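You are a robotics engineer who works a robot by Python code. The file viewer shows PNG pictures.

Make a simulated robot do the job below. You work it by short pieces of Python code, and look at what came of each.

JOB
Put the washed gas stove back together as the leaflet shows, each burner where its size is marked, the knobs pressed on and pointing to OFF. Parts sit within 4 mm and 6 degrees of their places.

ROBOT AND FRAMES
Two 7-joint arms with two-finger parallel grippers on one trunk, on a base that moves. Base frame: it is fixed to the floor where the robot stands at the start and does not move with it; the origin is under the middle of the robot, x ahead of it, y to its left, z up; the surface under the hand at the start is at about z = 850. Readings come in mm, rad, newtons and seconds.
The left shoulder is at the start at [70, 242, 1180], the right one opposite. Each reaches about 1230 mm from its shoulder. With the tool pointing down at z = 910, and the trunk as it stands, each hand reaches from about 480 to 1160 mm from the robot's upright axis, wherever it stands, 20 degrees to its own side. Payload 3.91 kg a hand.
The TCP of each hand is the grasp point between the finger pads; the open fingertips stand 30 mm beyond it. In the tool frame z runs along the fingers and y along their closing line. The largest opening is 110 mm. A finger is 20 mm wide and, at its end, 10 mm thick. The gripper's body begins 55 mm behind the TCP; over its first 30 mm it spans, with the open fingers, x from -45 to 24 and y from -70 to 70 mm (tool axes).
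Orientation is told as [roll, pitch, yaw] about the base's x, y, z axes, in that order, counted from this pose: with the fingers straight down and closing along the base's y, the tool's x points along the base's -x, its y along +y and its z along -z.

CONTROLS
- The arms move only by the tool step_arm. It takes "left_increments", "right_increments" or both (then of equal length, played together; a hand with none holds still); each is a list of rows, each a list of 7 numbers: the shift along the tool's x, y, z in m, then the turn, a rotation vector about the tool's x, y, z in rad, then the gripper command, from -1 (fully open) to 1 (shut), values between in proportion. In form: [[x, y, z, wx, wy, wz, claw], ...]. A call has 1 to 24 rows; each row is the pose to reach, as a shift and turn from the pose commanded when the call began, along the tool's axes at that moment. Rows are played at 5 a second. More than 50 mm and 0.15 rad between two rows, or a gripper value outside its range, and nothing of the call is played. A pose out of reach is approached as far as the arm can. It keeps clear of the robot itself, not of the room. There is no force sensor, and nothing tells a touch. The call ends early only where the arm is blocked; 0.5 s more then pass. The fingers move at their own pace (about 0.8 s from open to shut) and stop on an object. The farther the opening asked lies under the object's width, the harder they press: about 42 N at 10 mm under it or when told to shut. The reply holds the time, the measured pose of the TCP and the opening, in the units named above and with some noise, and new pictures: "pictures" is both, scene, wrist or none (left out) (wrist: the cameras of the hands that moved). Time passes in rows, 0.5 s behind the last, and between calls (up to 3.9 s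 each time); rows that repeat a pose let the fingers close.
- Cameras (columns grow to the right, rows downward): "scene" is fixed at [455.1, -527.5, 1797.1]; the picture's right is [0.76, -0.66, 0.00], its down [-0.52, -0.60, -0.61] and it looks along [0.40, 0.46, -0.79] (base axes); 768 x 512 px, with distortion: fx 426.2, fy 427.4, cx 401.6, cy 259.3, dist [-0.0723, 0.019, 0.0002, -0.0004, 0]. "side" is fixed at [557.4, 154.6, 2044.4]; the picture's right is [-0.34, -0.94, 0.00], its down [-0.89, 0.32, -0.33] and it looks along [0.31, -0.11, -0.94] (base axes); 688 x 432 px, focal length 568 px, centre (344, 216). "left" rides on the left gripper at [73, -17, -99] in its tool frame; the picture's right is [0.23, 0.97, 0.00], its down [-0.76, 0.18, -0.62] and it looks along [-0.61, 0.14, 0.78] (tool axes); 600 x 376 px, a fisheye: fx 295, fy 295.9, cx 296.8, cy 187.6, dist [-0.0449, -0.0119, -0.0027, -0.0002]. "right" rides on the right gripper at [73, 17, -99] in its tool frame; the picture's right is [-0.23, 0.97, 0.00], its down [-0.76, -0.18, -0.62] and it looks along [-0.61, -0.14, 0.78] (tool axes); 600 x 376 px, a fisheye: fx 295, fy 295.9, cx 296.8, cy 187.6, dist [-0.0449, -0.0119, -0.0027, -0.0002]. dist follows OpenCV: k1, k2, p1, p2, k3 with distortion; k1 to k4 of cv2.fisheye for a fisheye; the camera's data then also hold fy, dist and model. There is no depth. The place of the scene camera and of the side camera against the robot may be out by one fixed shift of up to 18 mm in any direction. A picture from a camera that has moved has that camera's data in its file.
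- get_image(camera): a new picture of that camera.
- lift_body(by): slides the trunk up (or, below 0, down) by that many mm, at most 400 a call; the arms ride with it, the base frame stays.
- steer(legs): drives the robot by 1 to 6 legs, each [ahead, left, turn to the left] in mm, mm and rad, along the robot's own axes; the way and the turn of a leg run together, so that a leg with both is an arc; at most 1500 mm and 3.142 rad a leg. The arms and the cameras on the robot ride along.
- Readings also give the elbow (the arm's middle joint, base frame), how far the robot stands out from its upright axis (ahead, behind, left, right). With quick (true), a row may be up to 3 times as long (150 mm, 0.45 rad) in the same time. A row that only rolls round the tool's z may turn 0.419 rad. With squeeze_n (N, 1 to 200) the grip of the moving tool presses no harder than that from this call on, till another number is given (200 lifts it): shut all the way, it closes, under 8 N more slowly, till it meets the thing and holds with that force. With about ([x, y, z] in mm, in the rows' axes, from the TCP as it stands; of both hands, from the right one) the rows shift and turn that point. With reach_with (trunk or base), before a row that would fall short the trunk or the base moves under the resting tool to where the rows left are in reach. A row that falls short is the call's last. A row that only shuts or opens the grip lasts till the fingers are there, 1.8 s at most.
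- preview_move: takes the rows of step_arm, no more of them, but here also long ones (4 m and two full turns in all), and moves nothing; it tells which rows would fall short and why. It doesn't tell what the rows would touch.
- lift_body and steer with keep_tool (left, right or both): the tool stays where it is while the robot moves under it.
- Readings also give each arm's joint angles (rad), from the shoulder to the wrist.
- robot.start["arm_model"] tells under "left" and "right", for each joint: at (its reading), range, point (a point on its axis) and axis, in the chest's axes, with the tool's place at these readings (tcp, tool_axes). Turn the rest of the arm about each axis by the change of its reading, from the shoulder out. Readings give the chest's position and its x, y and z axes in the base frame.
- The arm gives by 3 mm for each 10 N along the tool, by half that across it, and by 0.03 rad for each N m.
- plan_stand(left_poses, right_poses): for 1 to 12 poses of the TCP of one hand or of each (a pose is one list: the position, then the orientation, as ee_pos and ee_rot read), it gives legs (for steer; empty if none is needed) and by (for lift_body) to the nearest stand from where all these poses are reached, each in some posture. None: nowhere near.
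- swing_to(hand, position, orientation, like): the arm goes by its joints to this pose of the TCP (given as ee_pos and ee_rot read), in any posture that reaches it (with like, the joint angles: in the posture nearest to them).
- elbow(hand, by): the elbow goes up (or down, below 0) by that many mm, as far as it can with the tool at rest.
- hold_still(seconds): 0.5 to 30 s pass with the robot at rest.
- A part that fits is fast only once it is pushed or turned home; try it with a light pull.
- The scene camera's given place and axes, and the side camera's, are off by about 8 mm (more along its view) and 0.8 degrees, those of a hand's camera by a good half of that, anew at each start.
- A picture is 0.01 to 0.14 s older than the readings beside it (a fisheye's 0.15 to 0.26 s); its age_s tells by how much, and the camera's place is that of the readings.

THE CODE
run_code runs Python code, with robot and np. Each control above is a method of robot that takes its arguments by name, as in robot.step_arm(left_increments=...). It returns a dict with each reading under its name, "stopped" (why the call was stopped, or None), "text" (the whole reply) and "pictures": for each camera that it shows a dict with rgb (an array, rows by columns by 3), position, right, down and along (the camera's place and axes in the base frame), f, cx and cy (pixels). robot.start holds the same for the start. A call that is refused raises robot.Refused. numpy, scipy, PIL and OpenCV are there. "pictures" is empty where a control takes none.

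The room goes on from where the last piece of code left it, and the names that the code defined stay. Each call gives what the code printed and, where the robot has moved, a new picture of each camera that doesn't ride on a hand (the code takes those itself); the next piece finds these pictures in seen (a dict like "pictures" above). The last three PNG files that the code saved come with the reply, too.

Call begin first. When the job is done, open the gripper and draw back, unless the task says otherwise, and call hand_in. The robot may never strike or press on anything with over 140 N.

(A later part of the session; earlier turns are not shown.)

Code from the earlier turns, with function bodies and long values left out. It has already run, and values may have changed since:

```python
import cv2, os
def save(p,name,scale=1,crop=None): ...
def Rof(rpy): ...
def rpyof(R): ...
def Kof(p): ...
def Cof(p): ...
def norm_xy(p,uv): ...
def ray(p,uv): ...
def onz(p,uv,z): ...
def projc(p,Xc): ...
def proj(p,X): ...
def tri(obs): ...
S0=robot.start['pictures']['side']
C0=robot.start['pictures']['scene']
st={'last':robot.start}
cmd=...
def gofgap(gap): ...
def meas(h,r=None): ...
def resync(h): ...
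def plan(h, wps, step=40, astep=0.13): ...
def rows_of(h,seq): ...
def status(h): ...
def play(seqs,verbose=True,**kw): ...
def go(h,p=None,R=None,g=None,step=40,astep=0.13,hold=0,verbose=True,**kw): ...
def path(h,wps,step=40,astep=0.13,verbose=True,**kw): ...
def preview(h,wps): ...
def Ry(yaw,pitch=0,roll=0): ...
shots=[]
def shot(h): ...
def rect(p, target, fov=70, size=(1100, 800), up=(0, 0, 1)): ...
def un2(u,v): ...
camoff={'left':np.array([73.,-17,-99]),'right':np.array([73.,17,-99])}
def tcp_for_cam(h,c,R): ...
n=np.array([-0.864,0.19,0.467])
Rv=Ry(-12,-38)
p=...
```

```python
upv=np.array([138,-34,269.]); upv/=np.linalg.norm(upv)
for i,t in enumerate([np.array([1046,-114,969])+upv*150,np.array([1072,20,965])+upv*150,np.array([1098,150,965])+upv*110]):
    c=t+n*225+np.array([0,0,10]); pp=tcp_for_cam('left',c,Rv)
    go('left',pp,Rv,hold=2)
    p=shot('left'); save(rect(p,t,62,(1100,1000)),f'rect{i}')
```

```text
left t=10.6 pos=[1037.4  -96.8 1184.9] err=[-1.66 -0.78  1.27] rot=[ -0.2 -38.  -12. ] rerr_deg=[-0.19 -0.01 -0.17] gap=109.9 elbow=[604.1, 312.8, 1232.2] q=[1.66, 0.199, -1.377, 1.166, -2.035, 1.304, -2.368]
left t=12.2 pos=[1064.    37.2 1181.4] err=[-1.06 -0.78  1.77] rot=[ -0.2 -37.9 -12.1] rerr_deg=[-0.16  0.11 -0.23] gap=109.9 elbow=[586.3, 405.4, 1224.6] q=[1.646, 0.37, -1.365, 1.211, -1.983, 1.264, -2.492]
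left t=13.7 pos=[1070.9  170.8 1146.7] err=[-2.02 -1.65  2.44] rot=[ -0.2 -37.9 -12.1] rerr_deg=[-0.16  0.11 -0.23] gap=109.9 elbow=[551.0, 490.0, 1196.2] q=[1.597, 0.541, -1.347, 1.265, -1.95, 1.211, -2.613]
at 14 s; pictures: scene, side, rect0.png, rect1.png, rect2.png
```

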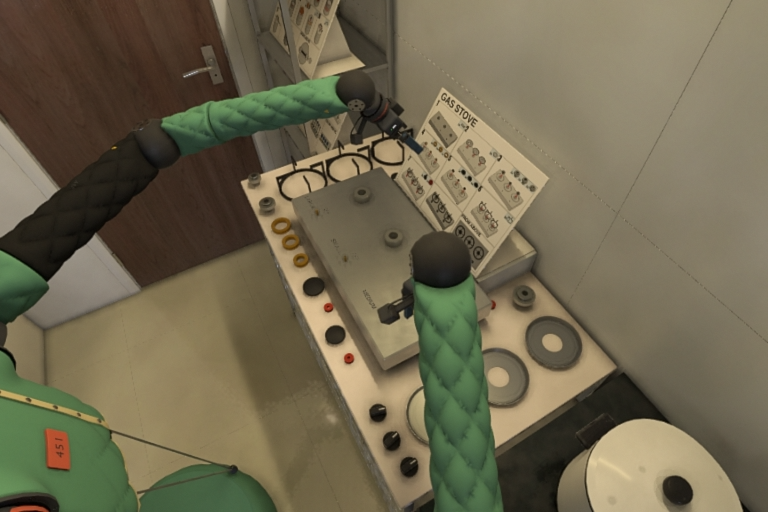

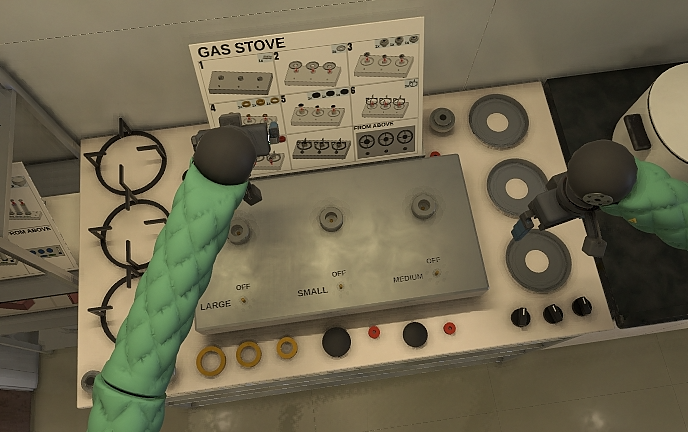

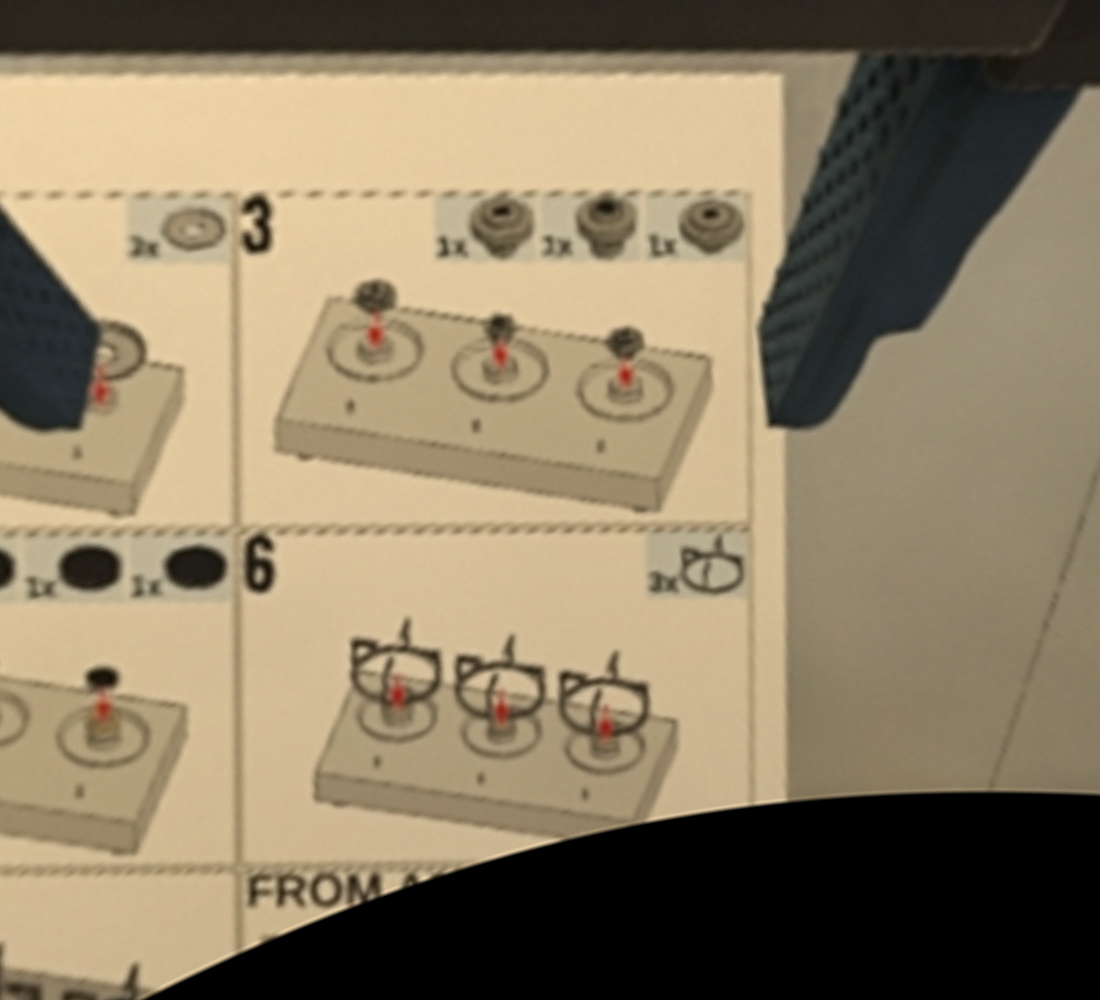

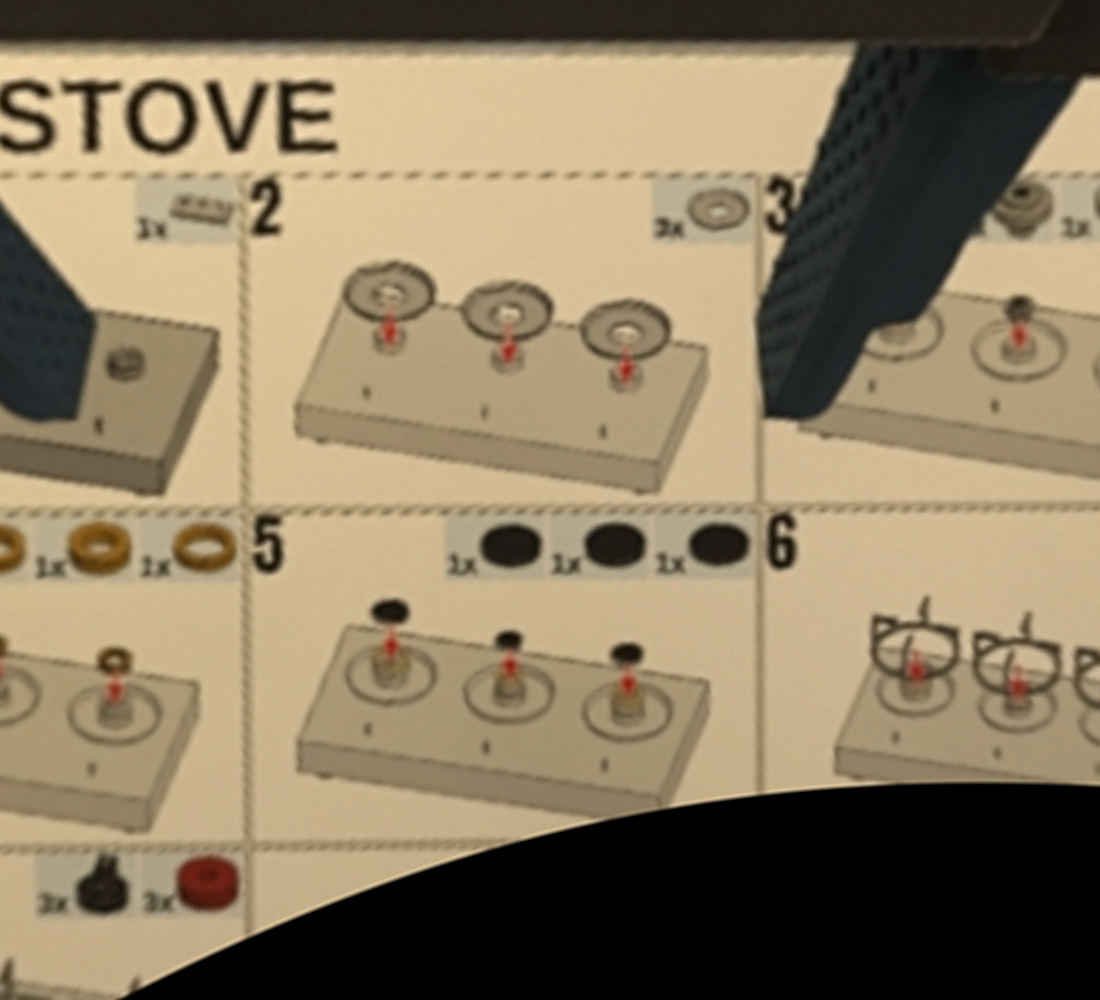

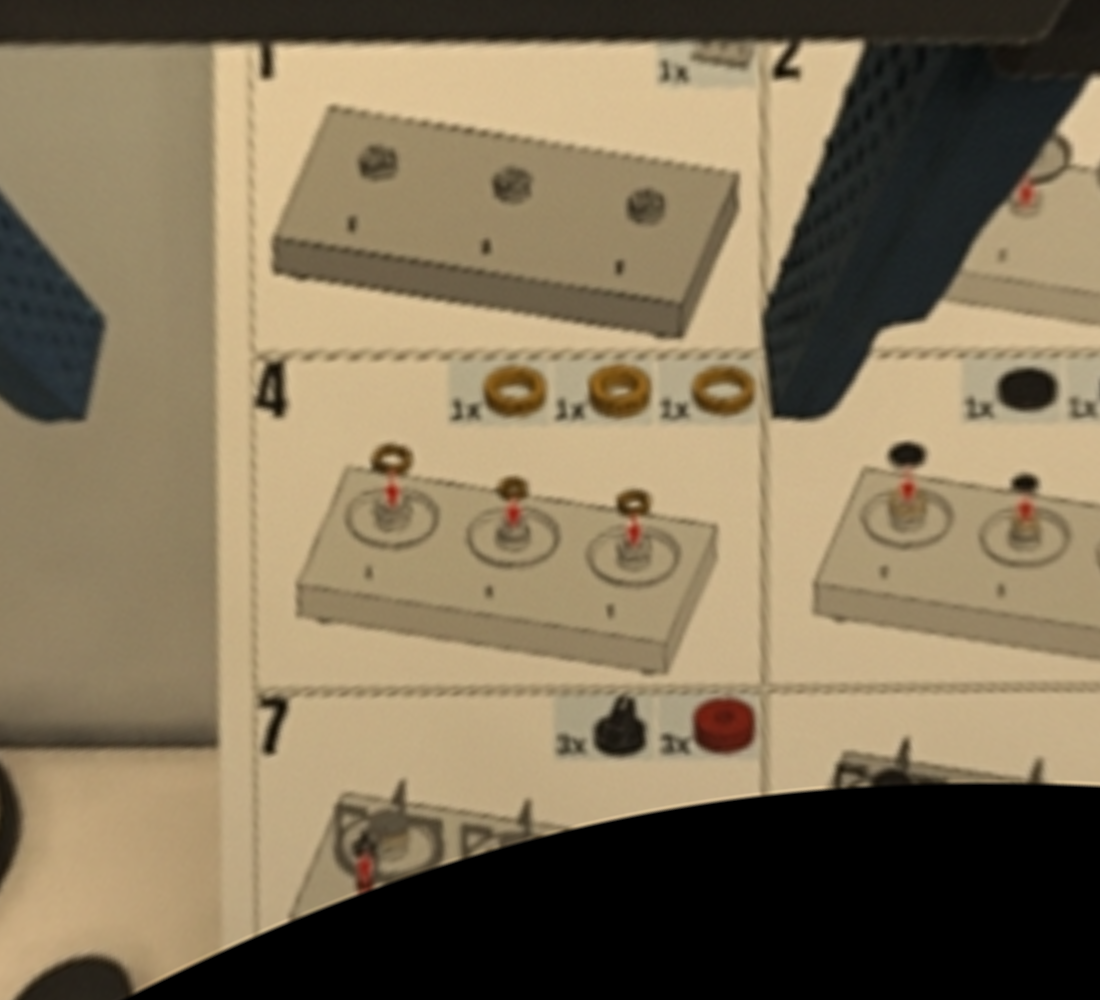

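```python
def look(h,t,yaw,dist=230,pitch=0,roll=0,**kw):
    # put target t on the ray about 20 deg from the tool axis
    R=Ry(yaw,pitch,roll); d=R@np.array([-0.36,0.06 if h=='left' else -0.06,0.93]); d/=np.linalg.norm(d)
    pp=tcp_for_cam(h,np.array(t,float)-d*dist,R)
    go(h,pp,R,hold=3,verbose=False,**kw); p=shot(h)
    print(p['id'],h,meas(h)[0],'err',meas(h)[0]-pp,'elbow',st['last'][h+'_elbow'],'q',st['last'][h+'_joint angles'])
    return p
def flip(p,s=1): 
    im=p['rgb'][::-1,::-1].copy()
    return cv2.resize(im,None,fx=s,fy=s,interpolation=cv2.INTER_CUBIC) if s!=1 else im
def sheet(ims,cols=2):
    ims=list(ims)
    while len(ims)%cols: ims.append(np.zeros_like(ims[0]))
    return np.vstack([np.hstack(ims[i:i+cols]) for i in range(0,len(ims),cols)])
go('left',[900,200,1130],Ry(-12),verbose=False)
ps=[]
ps.append(look('left',[900,240,910],-12,270))
ps.append(look('left',[860,50,910],-12,270))
ps.append(look('left',[760,100,880],-12,300))
ps.append(look('left',[760,300,850],-12,300))
ps.append(look('left',[800,480,850],-12,300))
ps.append(look('left',[1000,430,850],-12,320))
save(sheet([flip(p,1.3) for p in ps]),'sheet')
```

```text
7 left [ 874.4  245.4 1064.6] err [-2.   -0.42  2.26] elbow [498.2, 577.8, 1178.2] q [1.56, 0.733, -1.386, 1.548, -1.588, 1.74, -2.543]
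8 left [ 834.    52.7 1063.2] err [-2.4  -3.12  0.86] elbow [560.4, 474.0, 1177.0] q [1.545, 0.51, -1.386, 1.602, -1.597, 1.737, -2.267]
9 left [ 723.2  103.7 1062. ] err [-2.25 -2.6   1.73] elbow [510.7, 556.4, 1168.3] q [1.518, 0.684, -1.358, 1.918, -1.557, 1.747, -2.124]
10 left [ 722.8  305.3 1031.9] err [-2.65 -1.    1.63] elbow [387.7, 680.1, 1153.2] q [1.47, 1.007, -1.347, 1.95, -1.576, 1.71, -2.419]
11 left [ 764.1  485.1 1031.9] err [-1.35 -1.2   1.63] elbow [318.3, 725.8, 1166.5] q [1.485, 1.162, -1.368, 1.745, -1.585, 1.689, -2.777]
12 left [ 956.1  436.1 1051.4] err [-2.05 -0.53  2.52] elbow [476.9, 600.0, 1174.2] q [1.539, 0.789, -1.365, 1.213, -1.658, 1.724, -2.941]
at 28 s; pictures: scene, side, sheet.png
```

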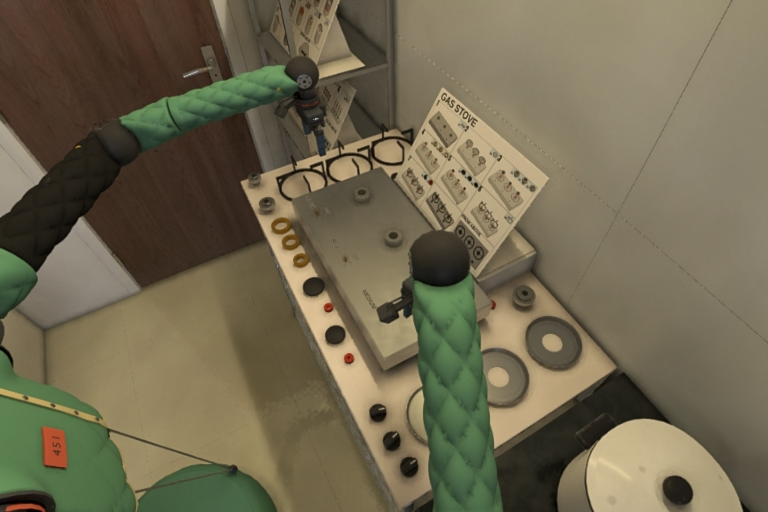

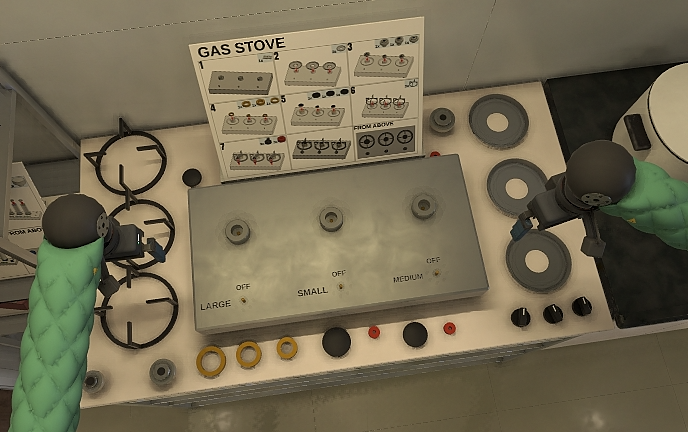

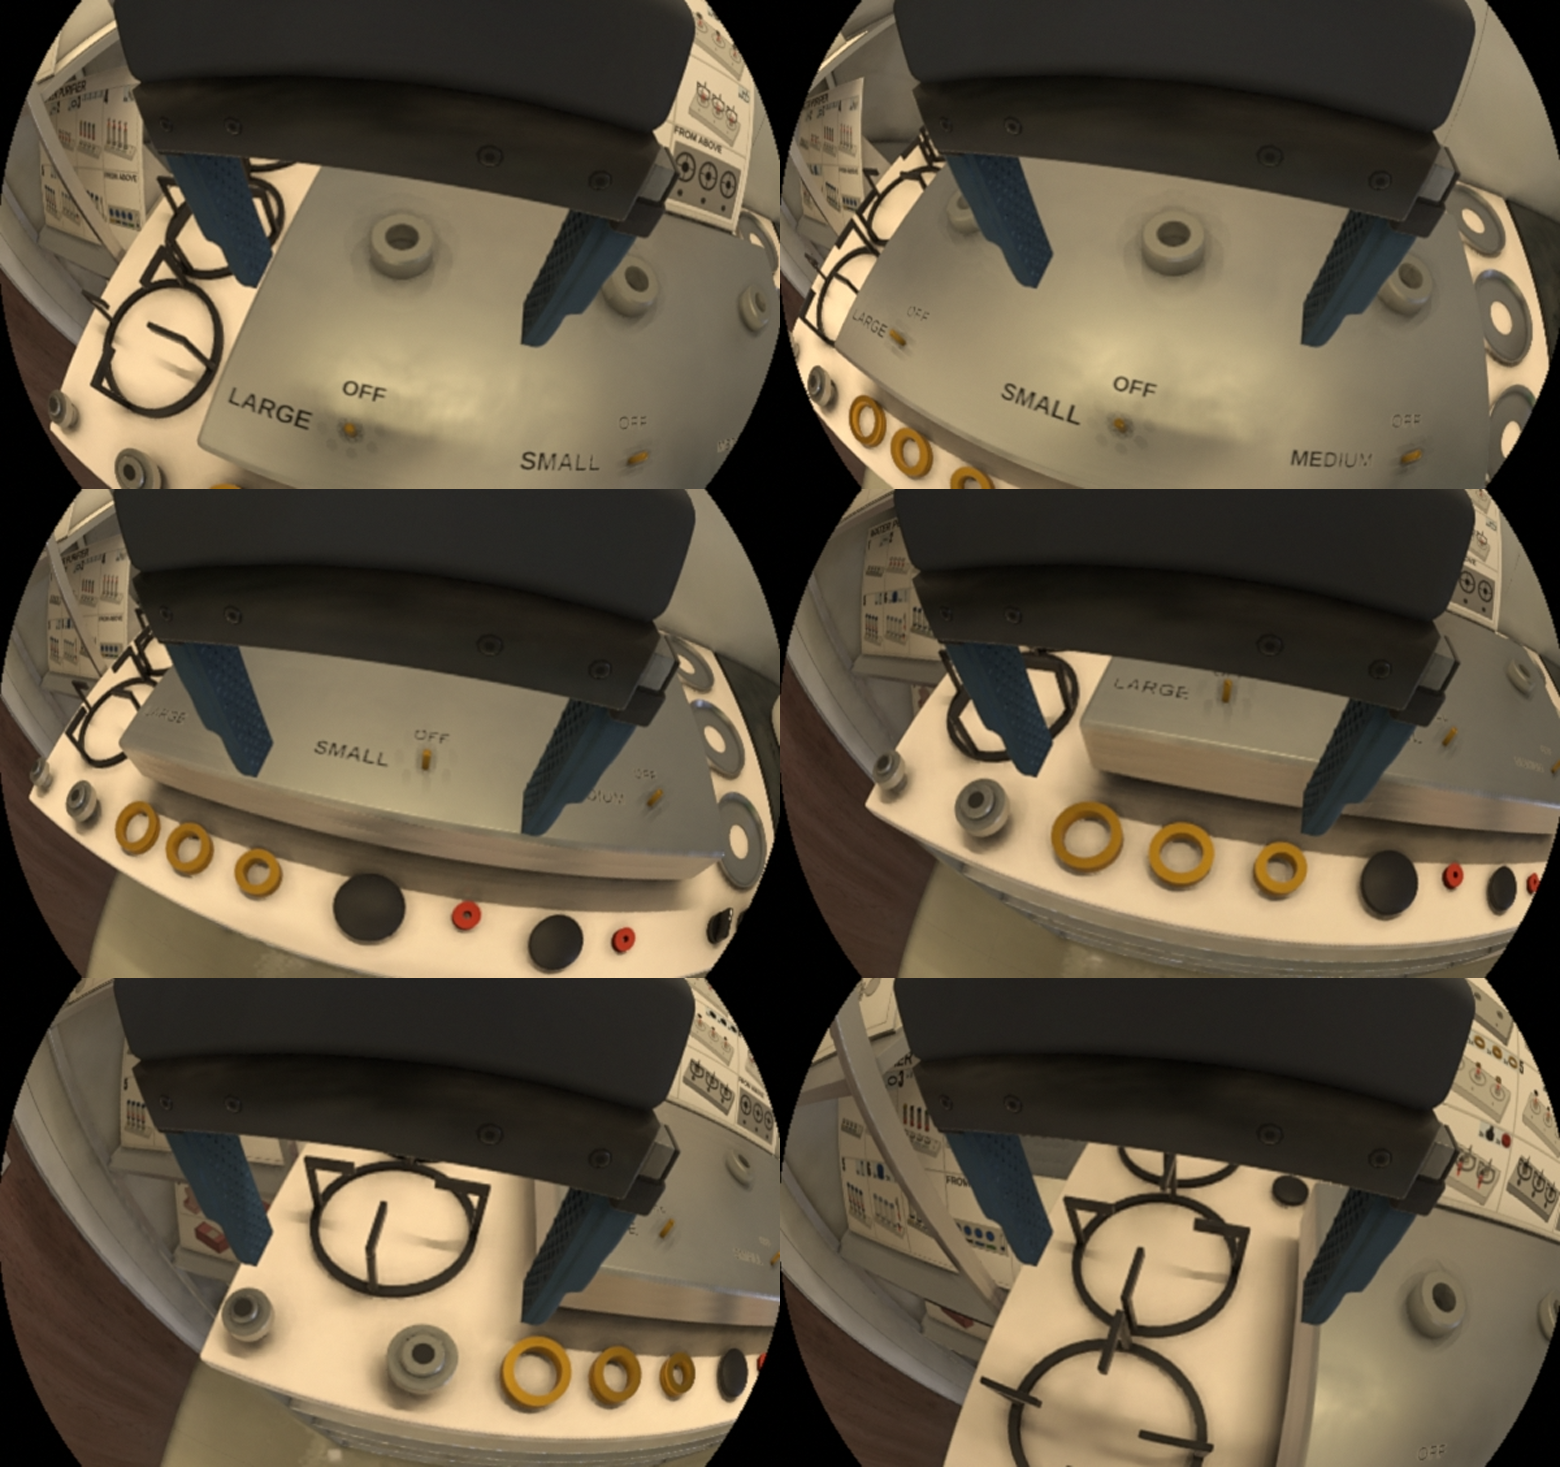

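```python
go('left',[800,250,1080],Ry(-12),verbose=False)
ps=[]
ps.append(look('left',[690,40,860],-12,240))
P=[];Cc=[]
for i in range(5):
    r=robot.hold_still(seconds=0.5); st['last']=r; P.append(r['left_ee_pos']+list(np.degrees(r['left_ee_rot'])))
    q=robot.get_image(camera='left'); Cc.append(np.r_[q['pictures']['left']['position'],100*q['pictures']['left']['along']])
print(q.keys()); print(np.array(P)); print(np.array(Cc)); print(cmd['left']['p'])
ps.append(look('left',[720,60,860],35,260))
ps.append(look('left',[740,60,860],80,260))
ps.append(look('left',[760,60,870],125,280))
ps.append(look('left',[760,100,870],170,300))
ps.append(look('left',[860,120,910],90,300))
save(sheet([flip(p,1.3) for p in ps]),'sheet')
```

```text
13 left [674.7  46.3 985.9] err [-2.65  0.97  1.49] elbow [532.0, 525.7, 1124.9] q [1.429, 0.616, -1.4, 2.004, -1.648, 1.695, -1.983]
dict_keys(['stopped', 'text', 'taken', 'pictures'])
[[674.7   46.3  985.9   -0.11   0.   -12.2 ]
 [674.7   46.3  985.9   -0.11   0.   -12.2 ]
 [674.7   46.3  985.9   -0.11   0.   -12.2 ]
 [674.7   46.3  985.9   -0.11   0.   -12.2 ]
 [674.7   46.3  985.9   -0.11   0.   -12.2 ]]
[[ 599.5    44.3  1086.     62.37    1.02  -78.16]
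 [ 599.5    44.3  1086.     62.37    1.02  -78.16]
 [ 599.5    44.3  1086.     62.37    1.02  -78.16]
 [ 599.5    44.3  1086.     62.37    1.02  -78.16]
 [ 599.5    44.3  1086.     62.37    1.02  -78.16]]
[677.35  45.33 984.41]
14 left [ 699.8   48.8 1004.5] err [-2.46 -0.47  1.47] elbow [533.6, 519.2, 1130.0] q [1.447, 0.604, -1.377, 1.944, -1.628, 1.721, -1.208]
15 left [ 733.8   40.3 1003.6] err [-1.24  0.43  0.57] elbow [541.5, 502.2, 1125.0] q [1.438, 0.565, -1.361, 1.861, -1.653, 1.735, -0.469]
16 left [ 775.1   36.4 1034.1] err [-0.75 -0.64  2.45] elbow [554.6, 485.8, 1135.1] q [1.478, 0.527, -1.34, 1.752, -1.628, 1.763, 0.244]
17 left [ 792.2   94.1 1050.2] err [-2.55 -0.81 -0.07] elbow [537.1, 518.7, 1140.0] q [1.48, 0.6, -1.306, 1.737, -1.618, 1.791, 0.944]
18 left [ 858.7   85.9 1092.3] err [-2.32  1.    2.03] elbow [554.1, 482.8, 1188.9] q [1.58, 0.525, -1.365, 1.539, -1.576, 1.773, -0.56]
at 46 s; pictures: scene, side, sheet.png
```

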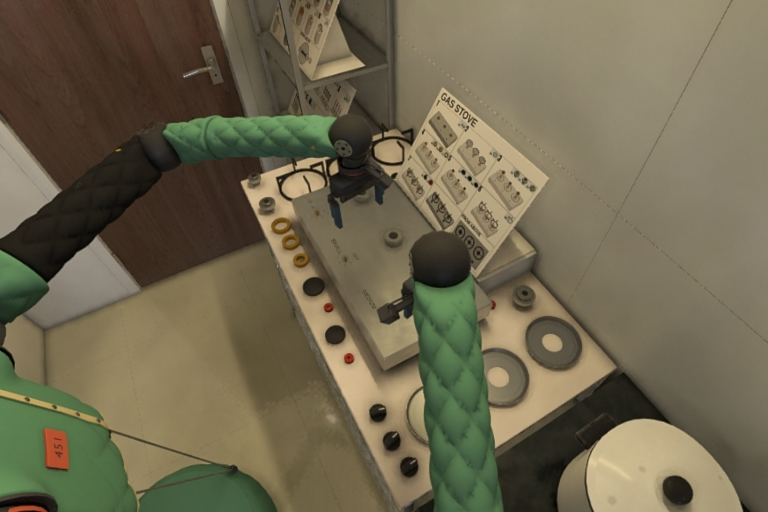

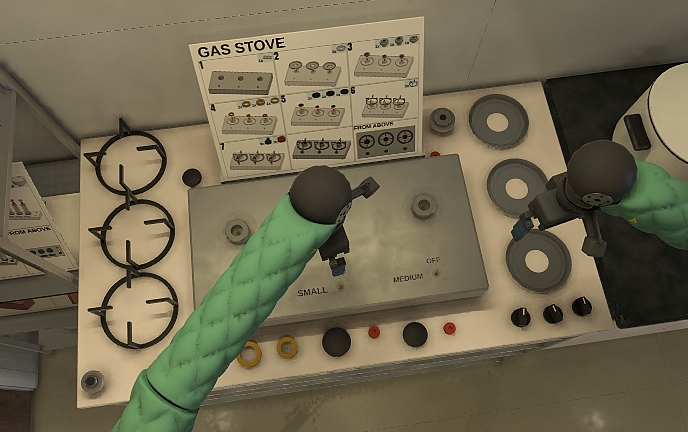

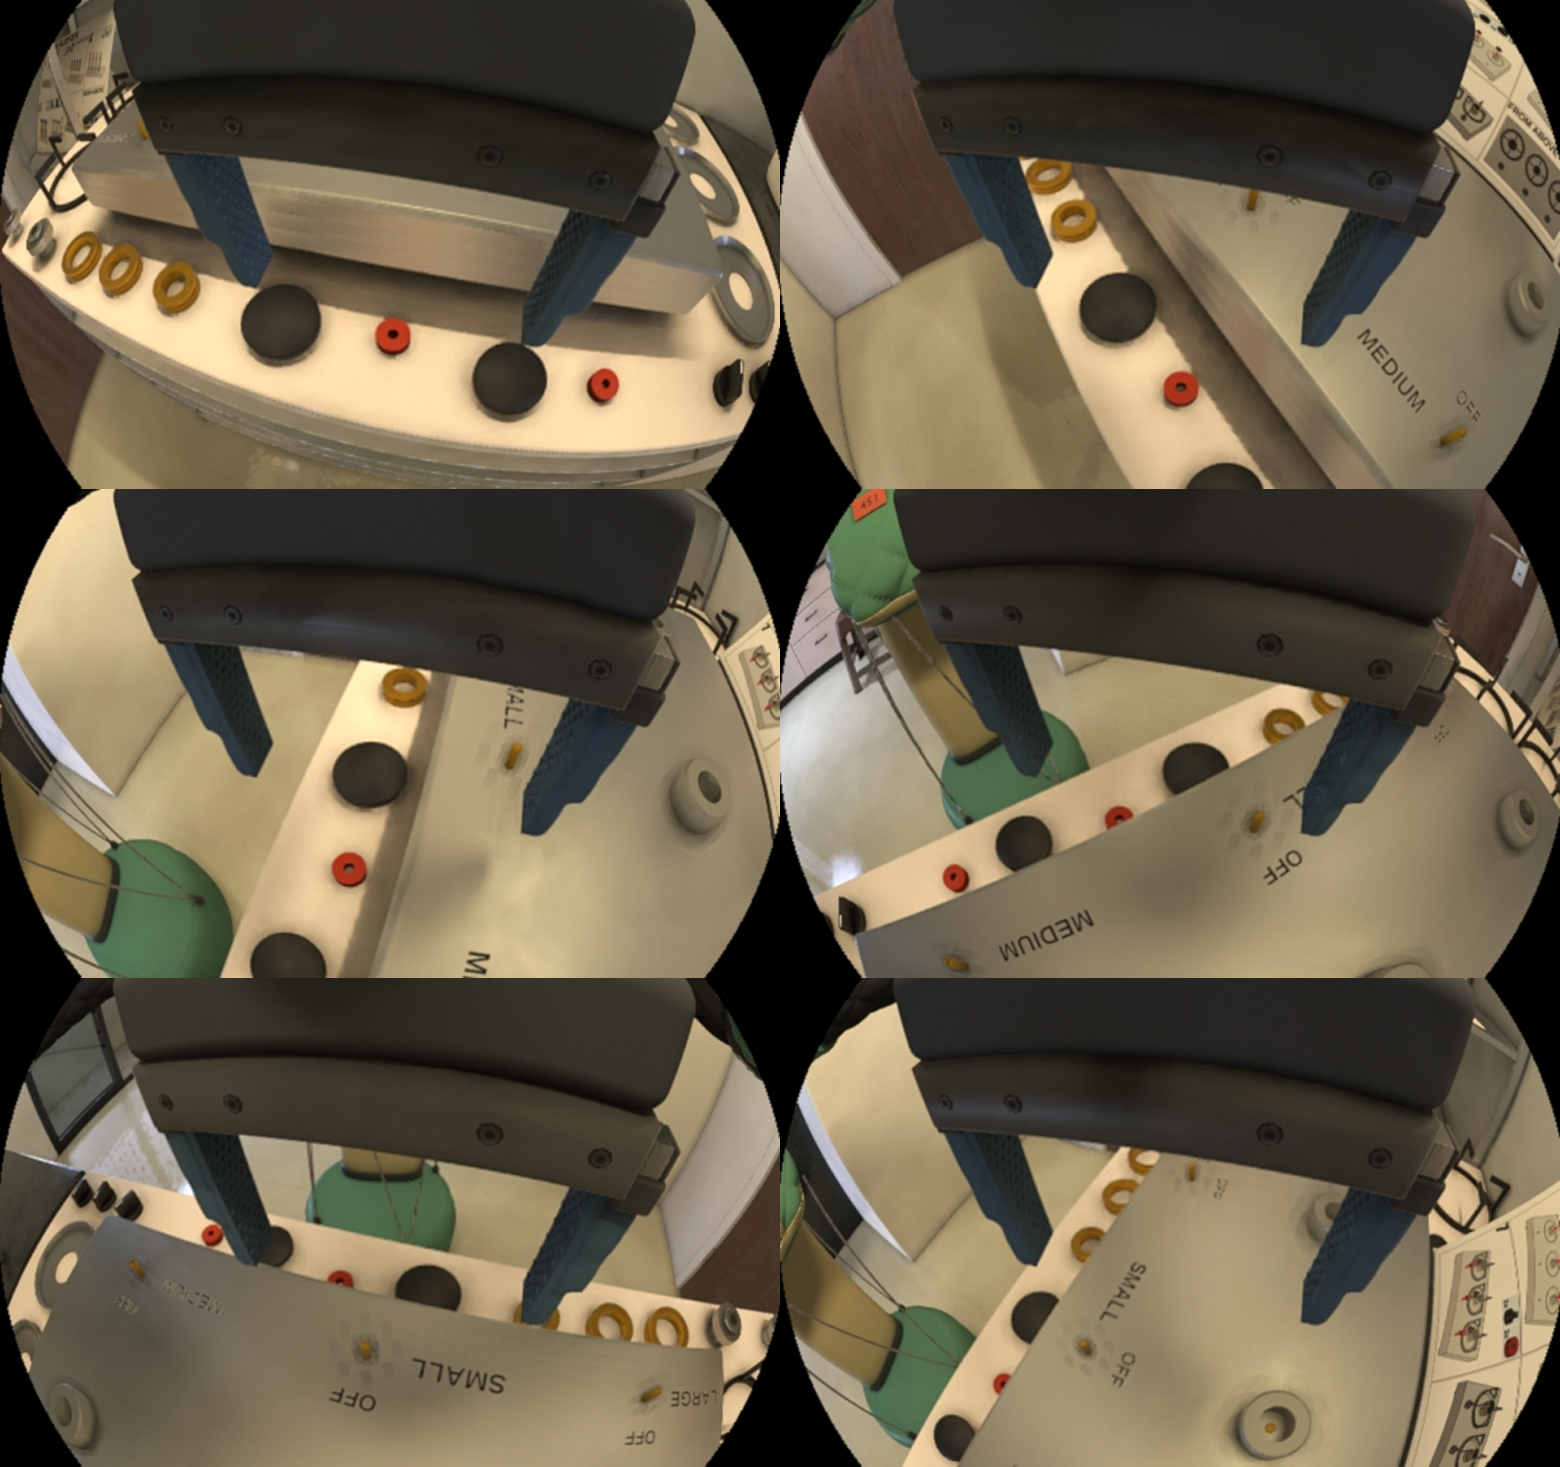

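```python
go('left',[720,400,1130],Ry(-12),astep=0.14,verbose=False)
ps=[]
ps.append(look('right',[640,-340,860],-12,270))
ps.append(look('right',[760,-380,850],-12,300))
ps.append(look('right',[900,-380,850],-12,320))
ps.append(look('right',[1030,-350,850],-12,320))
ps.append(look('right',[850,-140,910],-12,270))
ps.append(look('right',[860,50,910],-12,270))
save(sheet([flip(p,1.3) for p in ps]),'sheet')
ps=[]
ps.append(look('right',[720,-50,870],-12,280))
ps.append(look('right',[670,-50,860],-12,240))
ps.append(look('right',[690,-50,860],-60,260))
ps.append(look('right',[700,-50,860],-105,260))
ps.append(look('right',[720,-80,870],-150,290))
ps.append(look('right',[840,-100,910],-100,300))
save(sheet([flip(p,1.3) for p in ps]),'sheet2')
```

```text
19 right [ 614.4 -337.  1013.2] err [-1.68 -1.28  0.86] elbow [302.1, -731.1, 1134.4] q [1.351, 1.182, -1.243, 2.189, -1.574, 1.719, -1.944]
20 right [ 725.  -372.4 1032.5] err [-0.88 -0.69  2.23] elbow [350.9, -705.2, 1132.2] q [1.377, 1.082, -1.223, 1.916, -1.604, 1.765, -2.121]
21 right [ 858.3 -368.8 1048.7] err [-0.78  0.23 -0.18] elbow [439.8, -636.2, 1135.0] q [1.435, 0.881, -1.23, 1.567, -1.669, 1.801, -2.278]
22 right [ 988.4 -339.  1050.7] err [-0.68  0.03  1.82] elbow [523.9, -537.1, 1155.0] q [1.517, 0.639, -1.293, 1.145, -1.723, 1.768, -2.452]
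23 right [ 824.4 -136.9 1062.1] err [-1.68 -1.18 -0.24] elbow [527.8, -533.2, 1155.0] q [1.508, 0.634, -1.318, 1.667, -1.611, 1.787, -1.915]
24 right [ 835.3   53.  1063.1] err [-0.78 -1.28  0.76] elbow [593.2, -385.3, 1162.2] q [1.531, 0.332, -1.346, 1.503, -1.634, 1.775, -1.777]
25 right [ 691.   -44.5 1033.2] err [-1.68 -0.12  1.55] elbow [536.2, -515.7, 1132.1] q [1.468, 0.597, -1.337, 1.958, -1.593, 1.763, -1.587]
26 right [654.  -49.7 986.5] err [-2.27  0.03  2.09] elbow [523.2, -532.3, 1108.3] q [1.41, 0.634, -1.367, 2.051, -1.646, 1.723, -1.538]
27 right [ 676.1  -35.3 1004.5] err [-2.36 -2.52  1.47] elbow [537.9, -513.6, 1107.3] q [1.414, 0.586, -1.333, 1.988, -1.641, 1.754, -0.717]
28 right [ 702.6  -31.4 1004.1] err [-1.42 -1.74  1.07] elbow [541.1, -500.9, 1107.6] q [1.412, 0.565, -1.328, 1.925, -1.649, 1.763, 0.024]
29 right [ 744.9  -64.9 1043.1] err [-2.59 -0.29  2.14] elbow [533.9, -517.9, 1143.8] q [1.487, 0.597, -1.34, 1.84, -1.599, 1.763, 0.702]
30 right [ 846.1  -67.4 1092.1] err [-1.   -1.79  1.83] elbow [561.8, -473.7, 1178.5] q [1.576, 0.51, -1.349, 1.56, -1.576, 1.787, -0.349]
at 74 s; pictures: scene, side, sheet.png, sheet2.png
```

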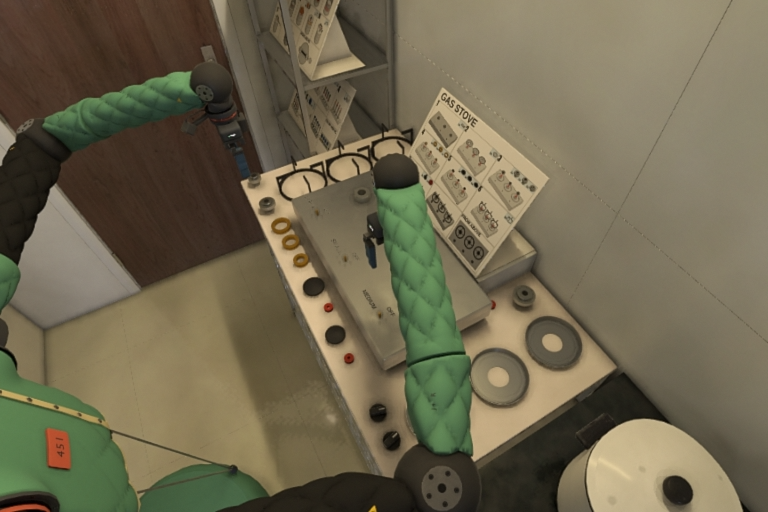

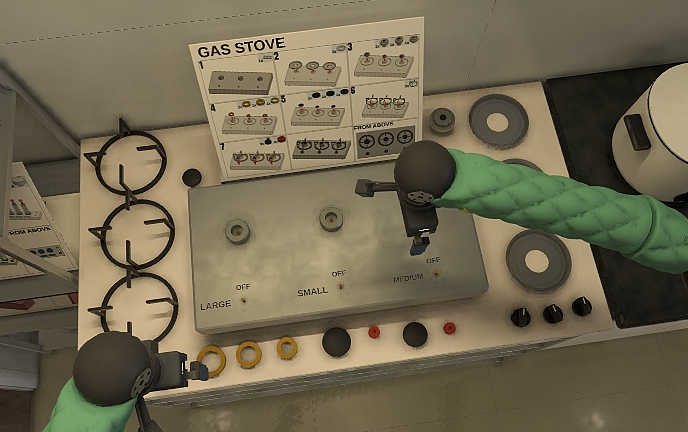

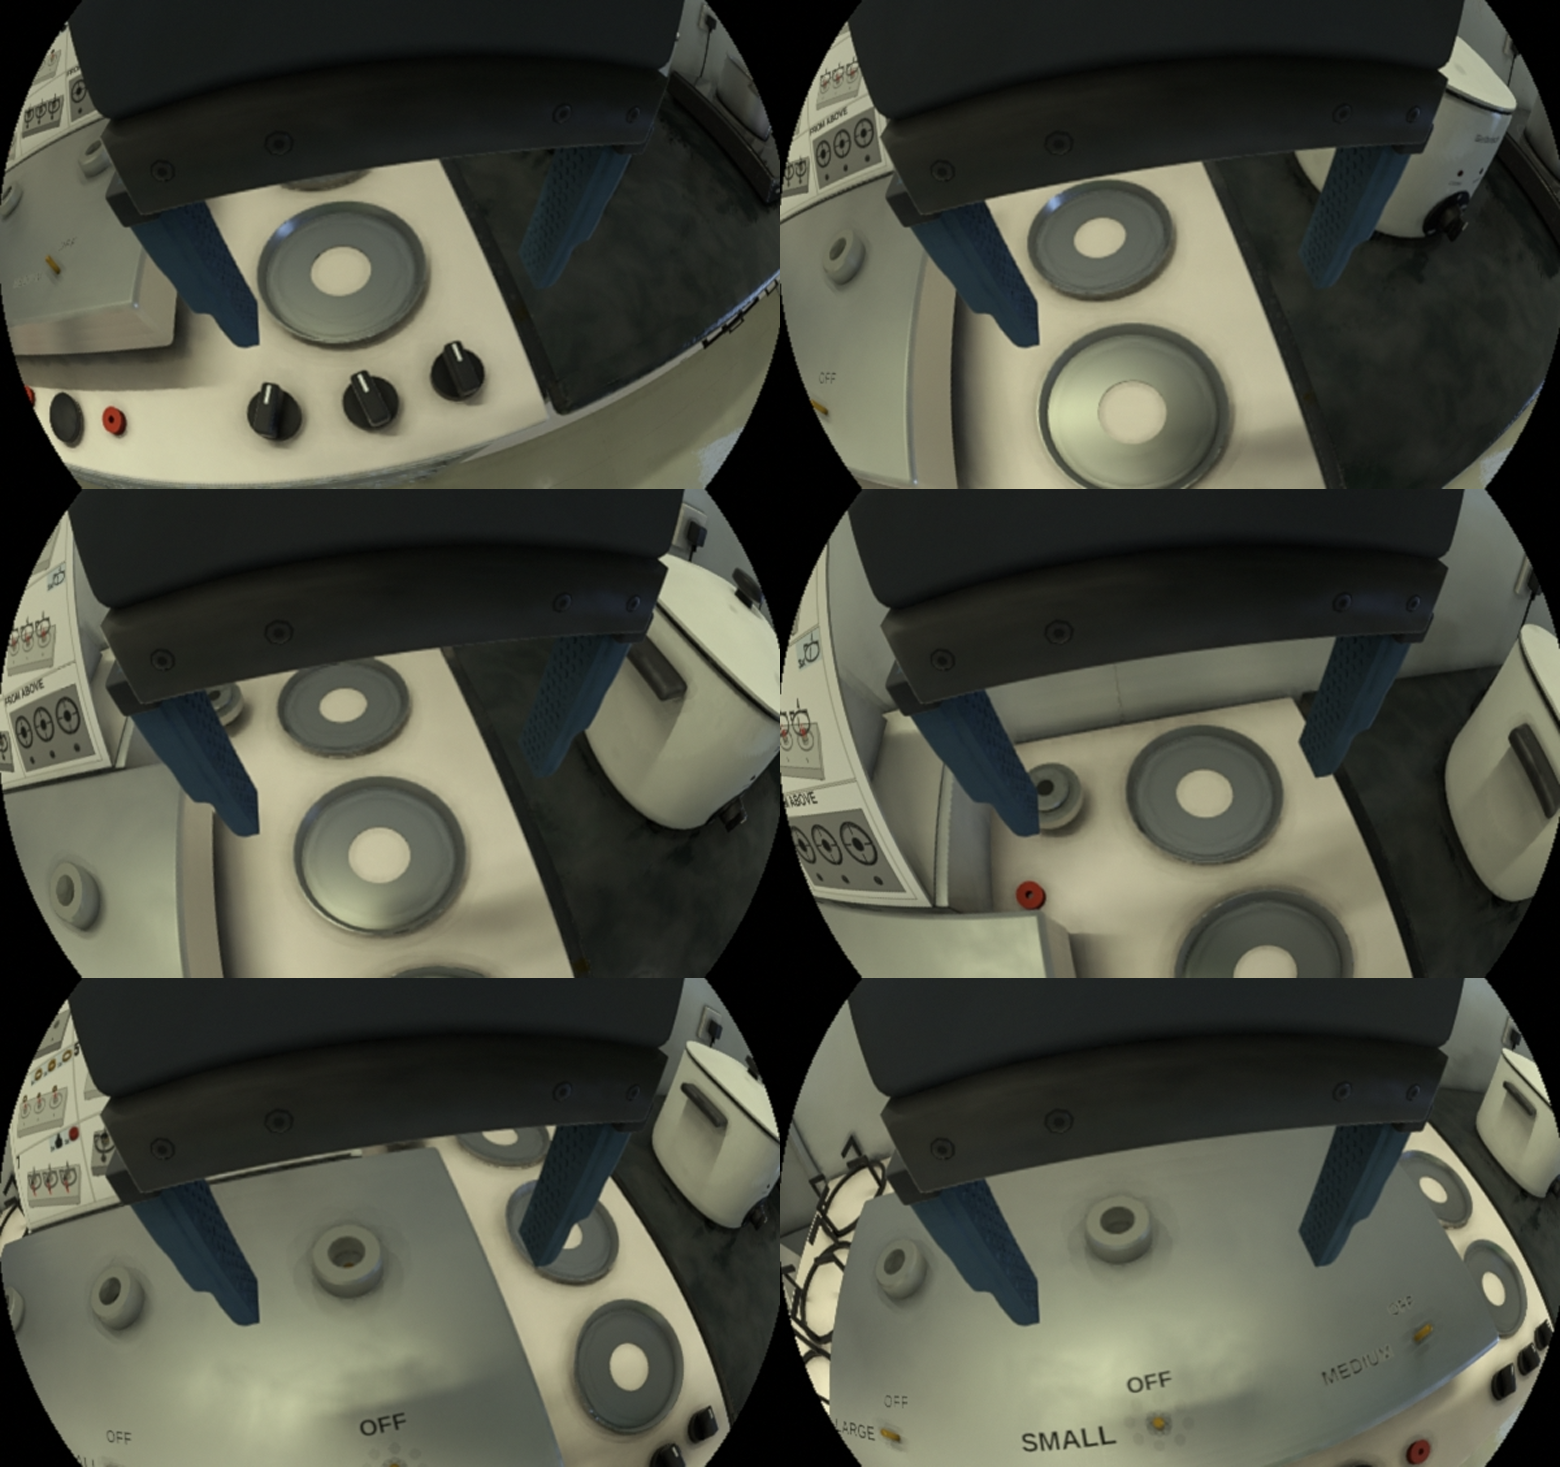

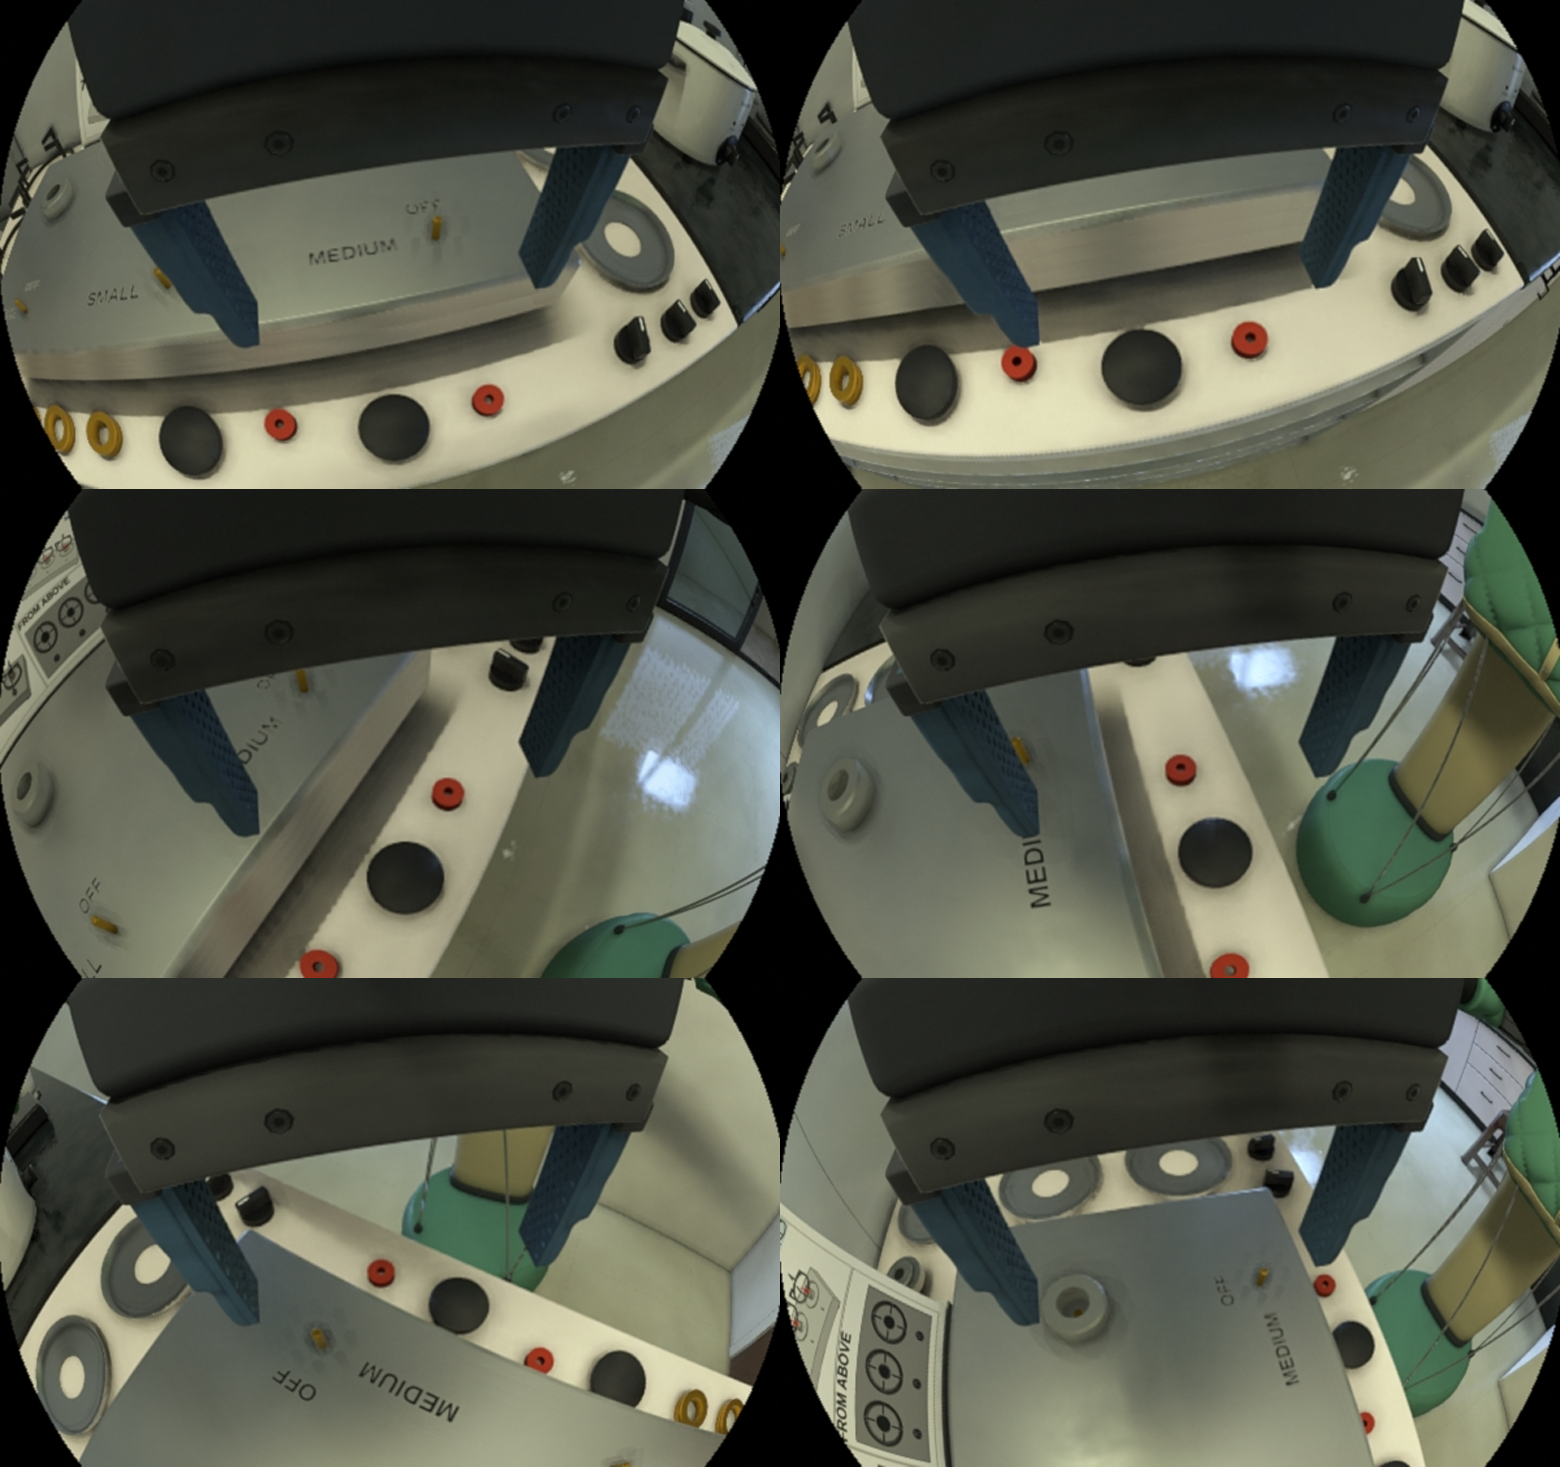

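```python
from scipy.optimize import least_squares
from scipy import ndimage as ndi
def sh(idx,u,v,s=1.3):
    u=u%(600*s); v=v%round(376*s)
    return (shots[idx],(599-((u+0.5)/s-0.5),375-((v+0.5)/s-0.5)))
seed={}
def sd(n,*obs):
    X,res=tri([sh(*o) for o in obs]); seed[n]=X; print(n,X,np.abs(res).max())
sd('red1',(9,466,915),(13,393,336),(15,349,868),(25,280,424))
sd('red2',(9,623,940),(13,603,385),(25,487,400),(28,1181,770))
sd('capL',(9,369,907),(13,281,322),(15,369,775),(25,191,441))
sd('capM',(9,555,942),(13,509,379),(25,394,428),(28,1215,852))
sd('ringS',(9,257,872),(10,1280,868),(14,1074,220),(15,404,687))
sd('ringM',(9,189,848),(10,1181,853),(11,615,1375))
sd('ringL',(9,137,827),(10,1087,835),(11,536,1373))
sd('spL',(7,349,428),(10,1226,691),(8,898,338),(17,651,1395))
sd('spS',(7,637,458),(8,1120,425),(9,426,759),(17,366,1348))
sd('spM',(8,1411,456),(9,654,797),(14,1452,436),(25,436,228))
sd('postL',(7,401,236),(12,1443,1297),(24,897,1260))
sd('postS',(7,634,278),(8,1175,233),(15,709,787),(24,1117,1219))
sd('postM',(8,1409,276),(23,346,1251),(30,1072,1300),(22,65,890)) if 0 else sd('postM',(8,1409,276),(23,346,1251),(30,1072,1300),(21,65,890))
sd('tray1',(19,341,271),(20,1132,412),(23,628,1366))
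sd('tray2',(20,1099,238),(21,379,855),(30,1050,1183))
sd('tray3',(21,343,705),(22,1204,793))
sd('bodyM',(10,980,803),(11,422,1353),(7,130,470))
sd('bodyS',(10,884,762),(11,244,1307),(7,57,406))
```

```text
red1 [705.2   44.7  855.25] 3.7
red2 [ 659.17 -101.24  858.51] 5.2
capL [712.56 122.54 854.27] 2.3
capM [671.19 -31.32 858.79] 5.1
ringS [735.94 222.21 853.88] 2.1
ringM [751.85 299.27 852.11] 1.4
ringL [764.08 374.1  852.27] 1.9
spL [838.67 268.68 940.52] 4.2
spS [799.48  83.22 944.36] 6.0
spM [ 765.41 -107.81  934.04] 4.2
postL [979.87 238.45 946.61] 3.3
postS [938.94  53.21 948.31] 6.3
postM [ 897.83 -133.19  952.04] 3.8
tray1 [ 726.9  -341.54  849.7 ] 1.7
tray2 [ 893.23 -372.95  847.97] 1.6
tray3 [1059.68 -405.02  852.32] 0.0
bodyM [774.96 466.34 878.89] 2.1
bodyS [804.12 599.85 879.45] 1.3
at 74 s; pictures: none, as the robot has not moved
```

```python
def local(p,X,half,N=96):
    o=np.array(p['position'],float); z=np.array(X,float)-o; D=np.linalg.norm(z); z=z/D
    upv=np.array([0,0,1.]) if abs(z[2])<0.999 else np.array([1.,0,0])
    x=np.cross(z,upv); x/=np.linalg.norm(x); y=np.cross(z,x)
    g=(np.arange(N)-(N-1)/2)*2*half/N; u,v=np.meshgrid(g,g)
    uv=projc(p,(u.reshape(-1,1)*x+v.reshape(-1,1)*y+D*z)@Cof(p)).astype(np.float32).reshape(N,N,2)
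    return cv2.remap(p['rgb'],uv[...,0],uv[...,1],cv2.INTER_CUBIC).astype(np.float32),uv
def polymask(polys):
    m=np.zeros((376,600),np.uint8)
    for pl in polys: cv2.fillPoly(m,[np.array([[599-u/1.3,375-v/1.3] for u,v in pl],np.int32)],1)
    return m
occ={'left':polymask([[(110,0),(700,0),(680,210),(640,250),(585,320),(545,350),(518,350),(520,310),(570,213),(240,165),(275,255),(258,292),(232,282),(165,165),(128,90)]]),
     'right':polymask([[(65,0),(690,0),(655,150),(600,225),(560,285),(535,292),(516,252),(548,160),(212,205),(262,322),(262,350),(228,345),(185,310),(105,220),(98,120)]])}
def blob(p,X,kind,half,show=False):
    im,uv=local(p,X,half)
    r,g,b=im[...,0],im[...,1],im[...,2]; lum=im.mean(2)
    if kind=='red': s=(r-g)/(r+g+1); s=(r-g); s=-g+0.3*r; s=(r-g)/(r+g+20)
    if kind=='gold': s=(r-b)/(r+b+20)
    if kind=='dark': s=-lum
    if kind=='bright': s=lum
    s=cv2.GaussianBlur(s,(0,0),1)
    N=len(s); c=s[N//4:3*N//4,N//4:3*N//4]
    bg=np.median(np.r_[s[0],s[-1],s[:,0],s[:,-1]]); fg=np.percentile(c,97 if kind in('gold','red') else 80)
    m=ndi.binary_fill_holes(s>(bg+fg)/2); lab,nl=ndi.label(m)
    if nl==0: return None
    sz=[(lab[N//4:3*N//4,N//4:3*N//4]==i+1).sum() for i in range(nl)]; m=lab==np.argmax(sz)+1
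    if m[0].any() or m[-1].any() or m[:,0].any() or m[:,-1].any(): return None
    md=ndi.binary_dilation(m,iterations=3); q=np.round(uv[md]).astype(int)
    if q[:,0].min()<0 or q[:,0].max()>599 or q[:,1].min()<0 or q[:,1].max()>375: return None
    if occ[p['cam']][q[:,1],q[:,0]].any(): return None
    cy,cx=ndi.center_of_mass(m)
    out=np.array([ndi.map_coordinates(uv[...,k],[[cy],[cx]],order=1)[0] for k in(0,1)])
    vis=im.clip(0,255).astype(np.uint8).copy(); vis[m^ndi.binary_erosion(m)]=(0,255,0)
    return out,vis
kinds={'red1':('red',22),'red2':('red',22),'capL':('dark',44),'capM':('dark',40),'ringS':('gold',36),'ringM':('gold',39),'ringL':('gold',42),'spL':('gold',18),'spS':('gold',18),'spM':('gold',18),'tray1':('bright',40),'tray2':('bright',40),'tray3':('bright',40)}
obs=[];vis=[]
for n,(k,hf) in kinds.items():
    for p in shots[7:31]:
        uv=proj(p,seed[n])
        if not(10<uv[0]<590 and 8<uv[1]<370) or np.hypot(uv[0]-297,uv[1]-188)>275 or occ[p['cam']][int(uv[1]),int(uv[0])]: continue
        o=blob(p,seed[n],k,hf)
        if o is None: continue
        obs.append((p['id'],n,o[0])); v=o[1]; cv2.putText(v,f"{p['id']}{n}",(1,10),0,0.38,(255,255,255)); vis.append(v)
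print(len(obs)); save(sheet(vis,14),'vis')
```

```text
96
at 74 s; pictures: vis.png
```

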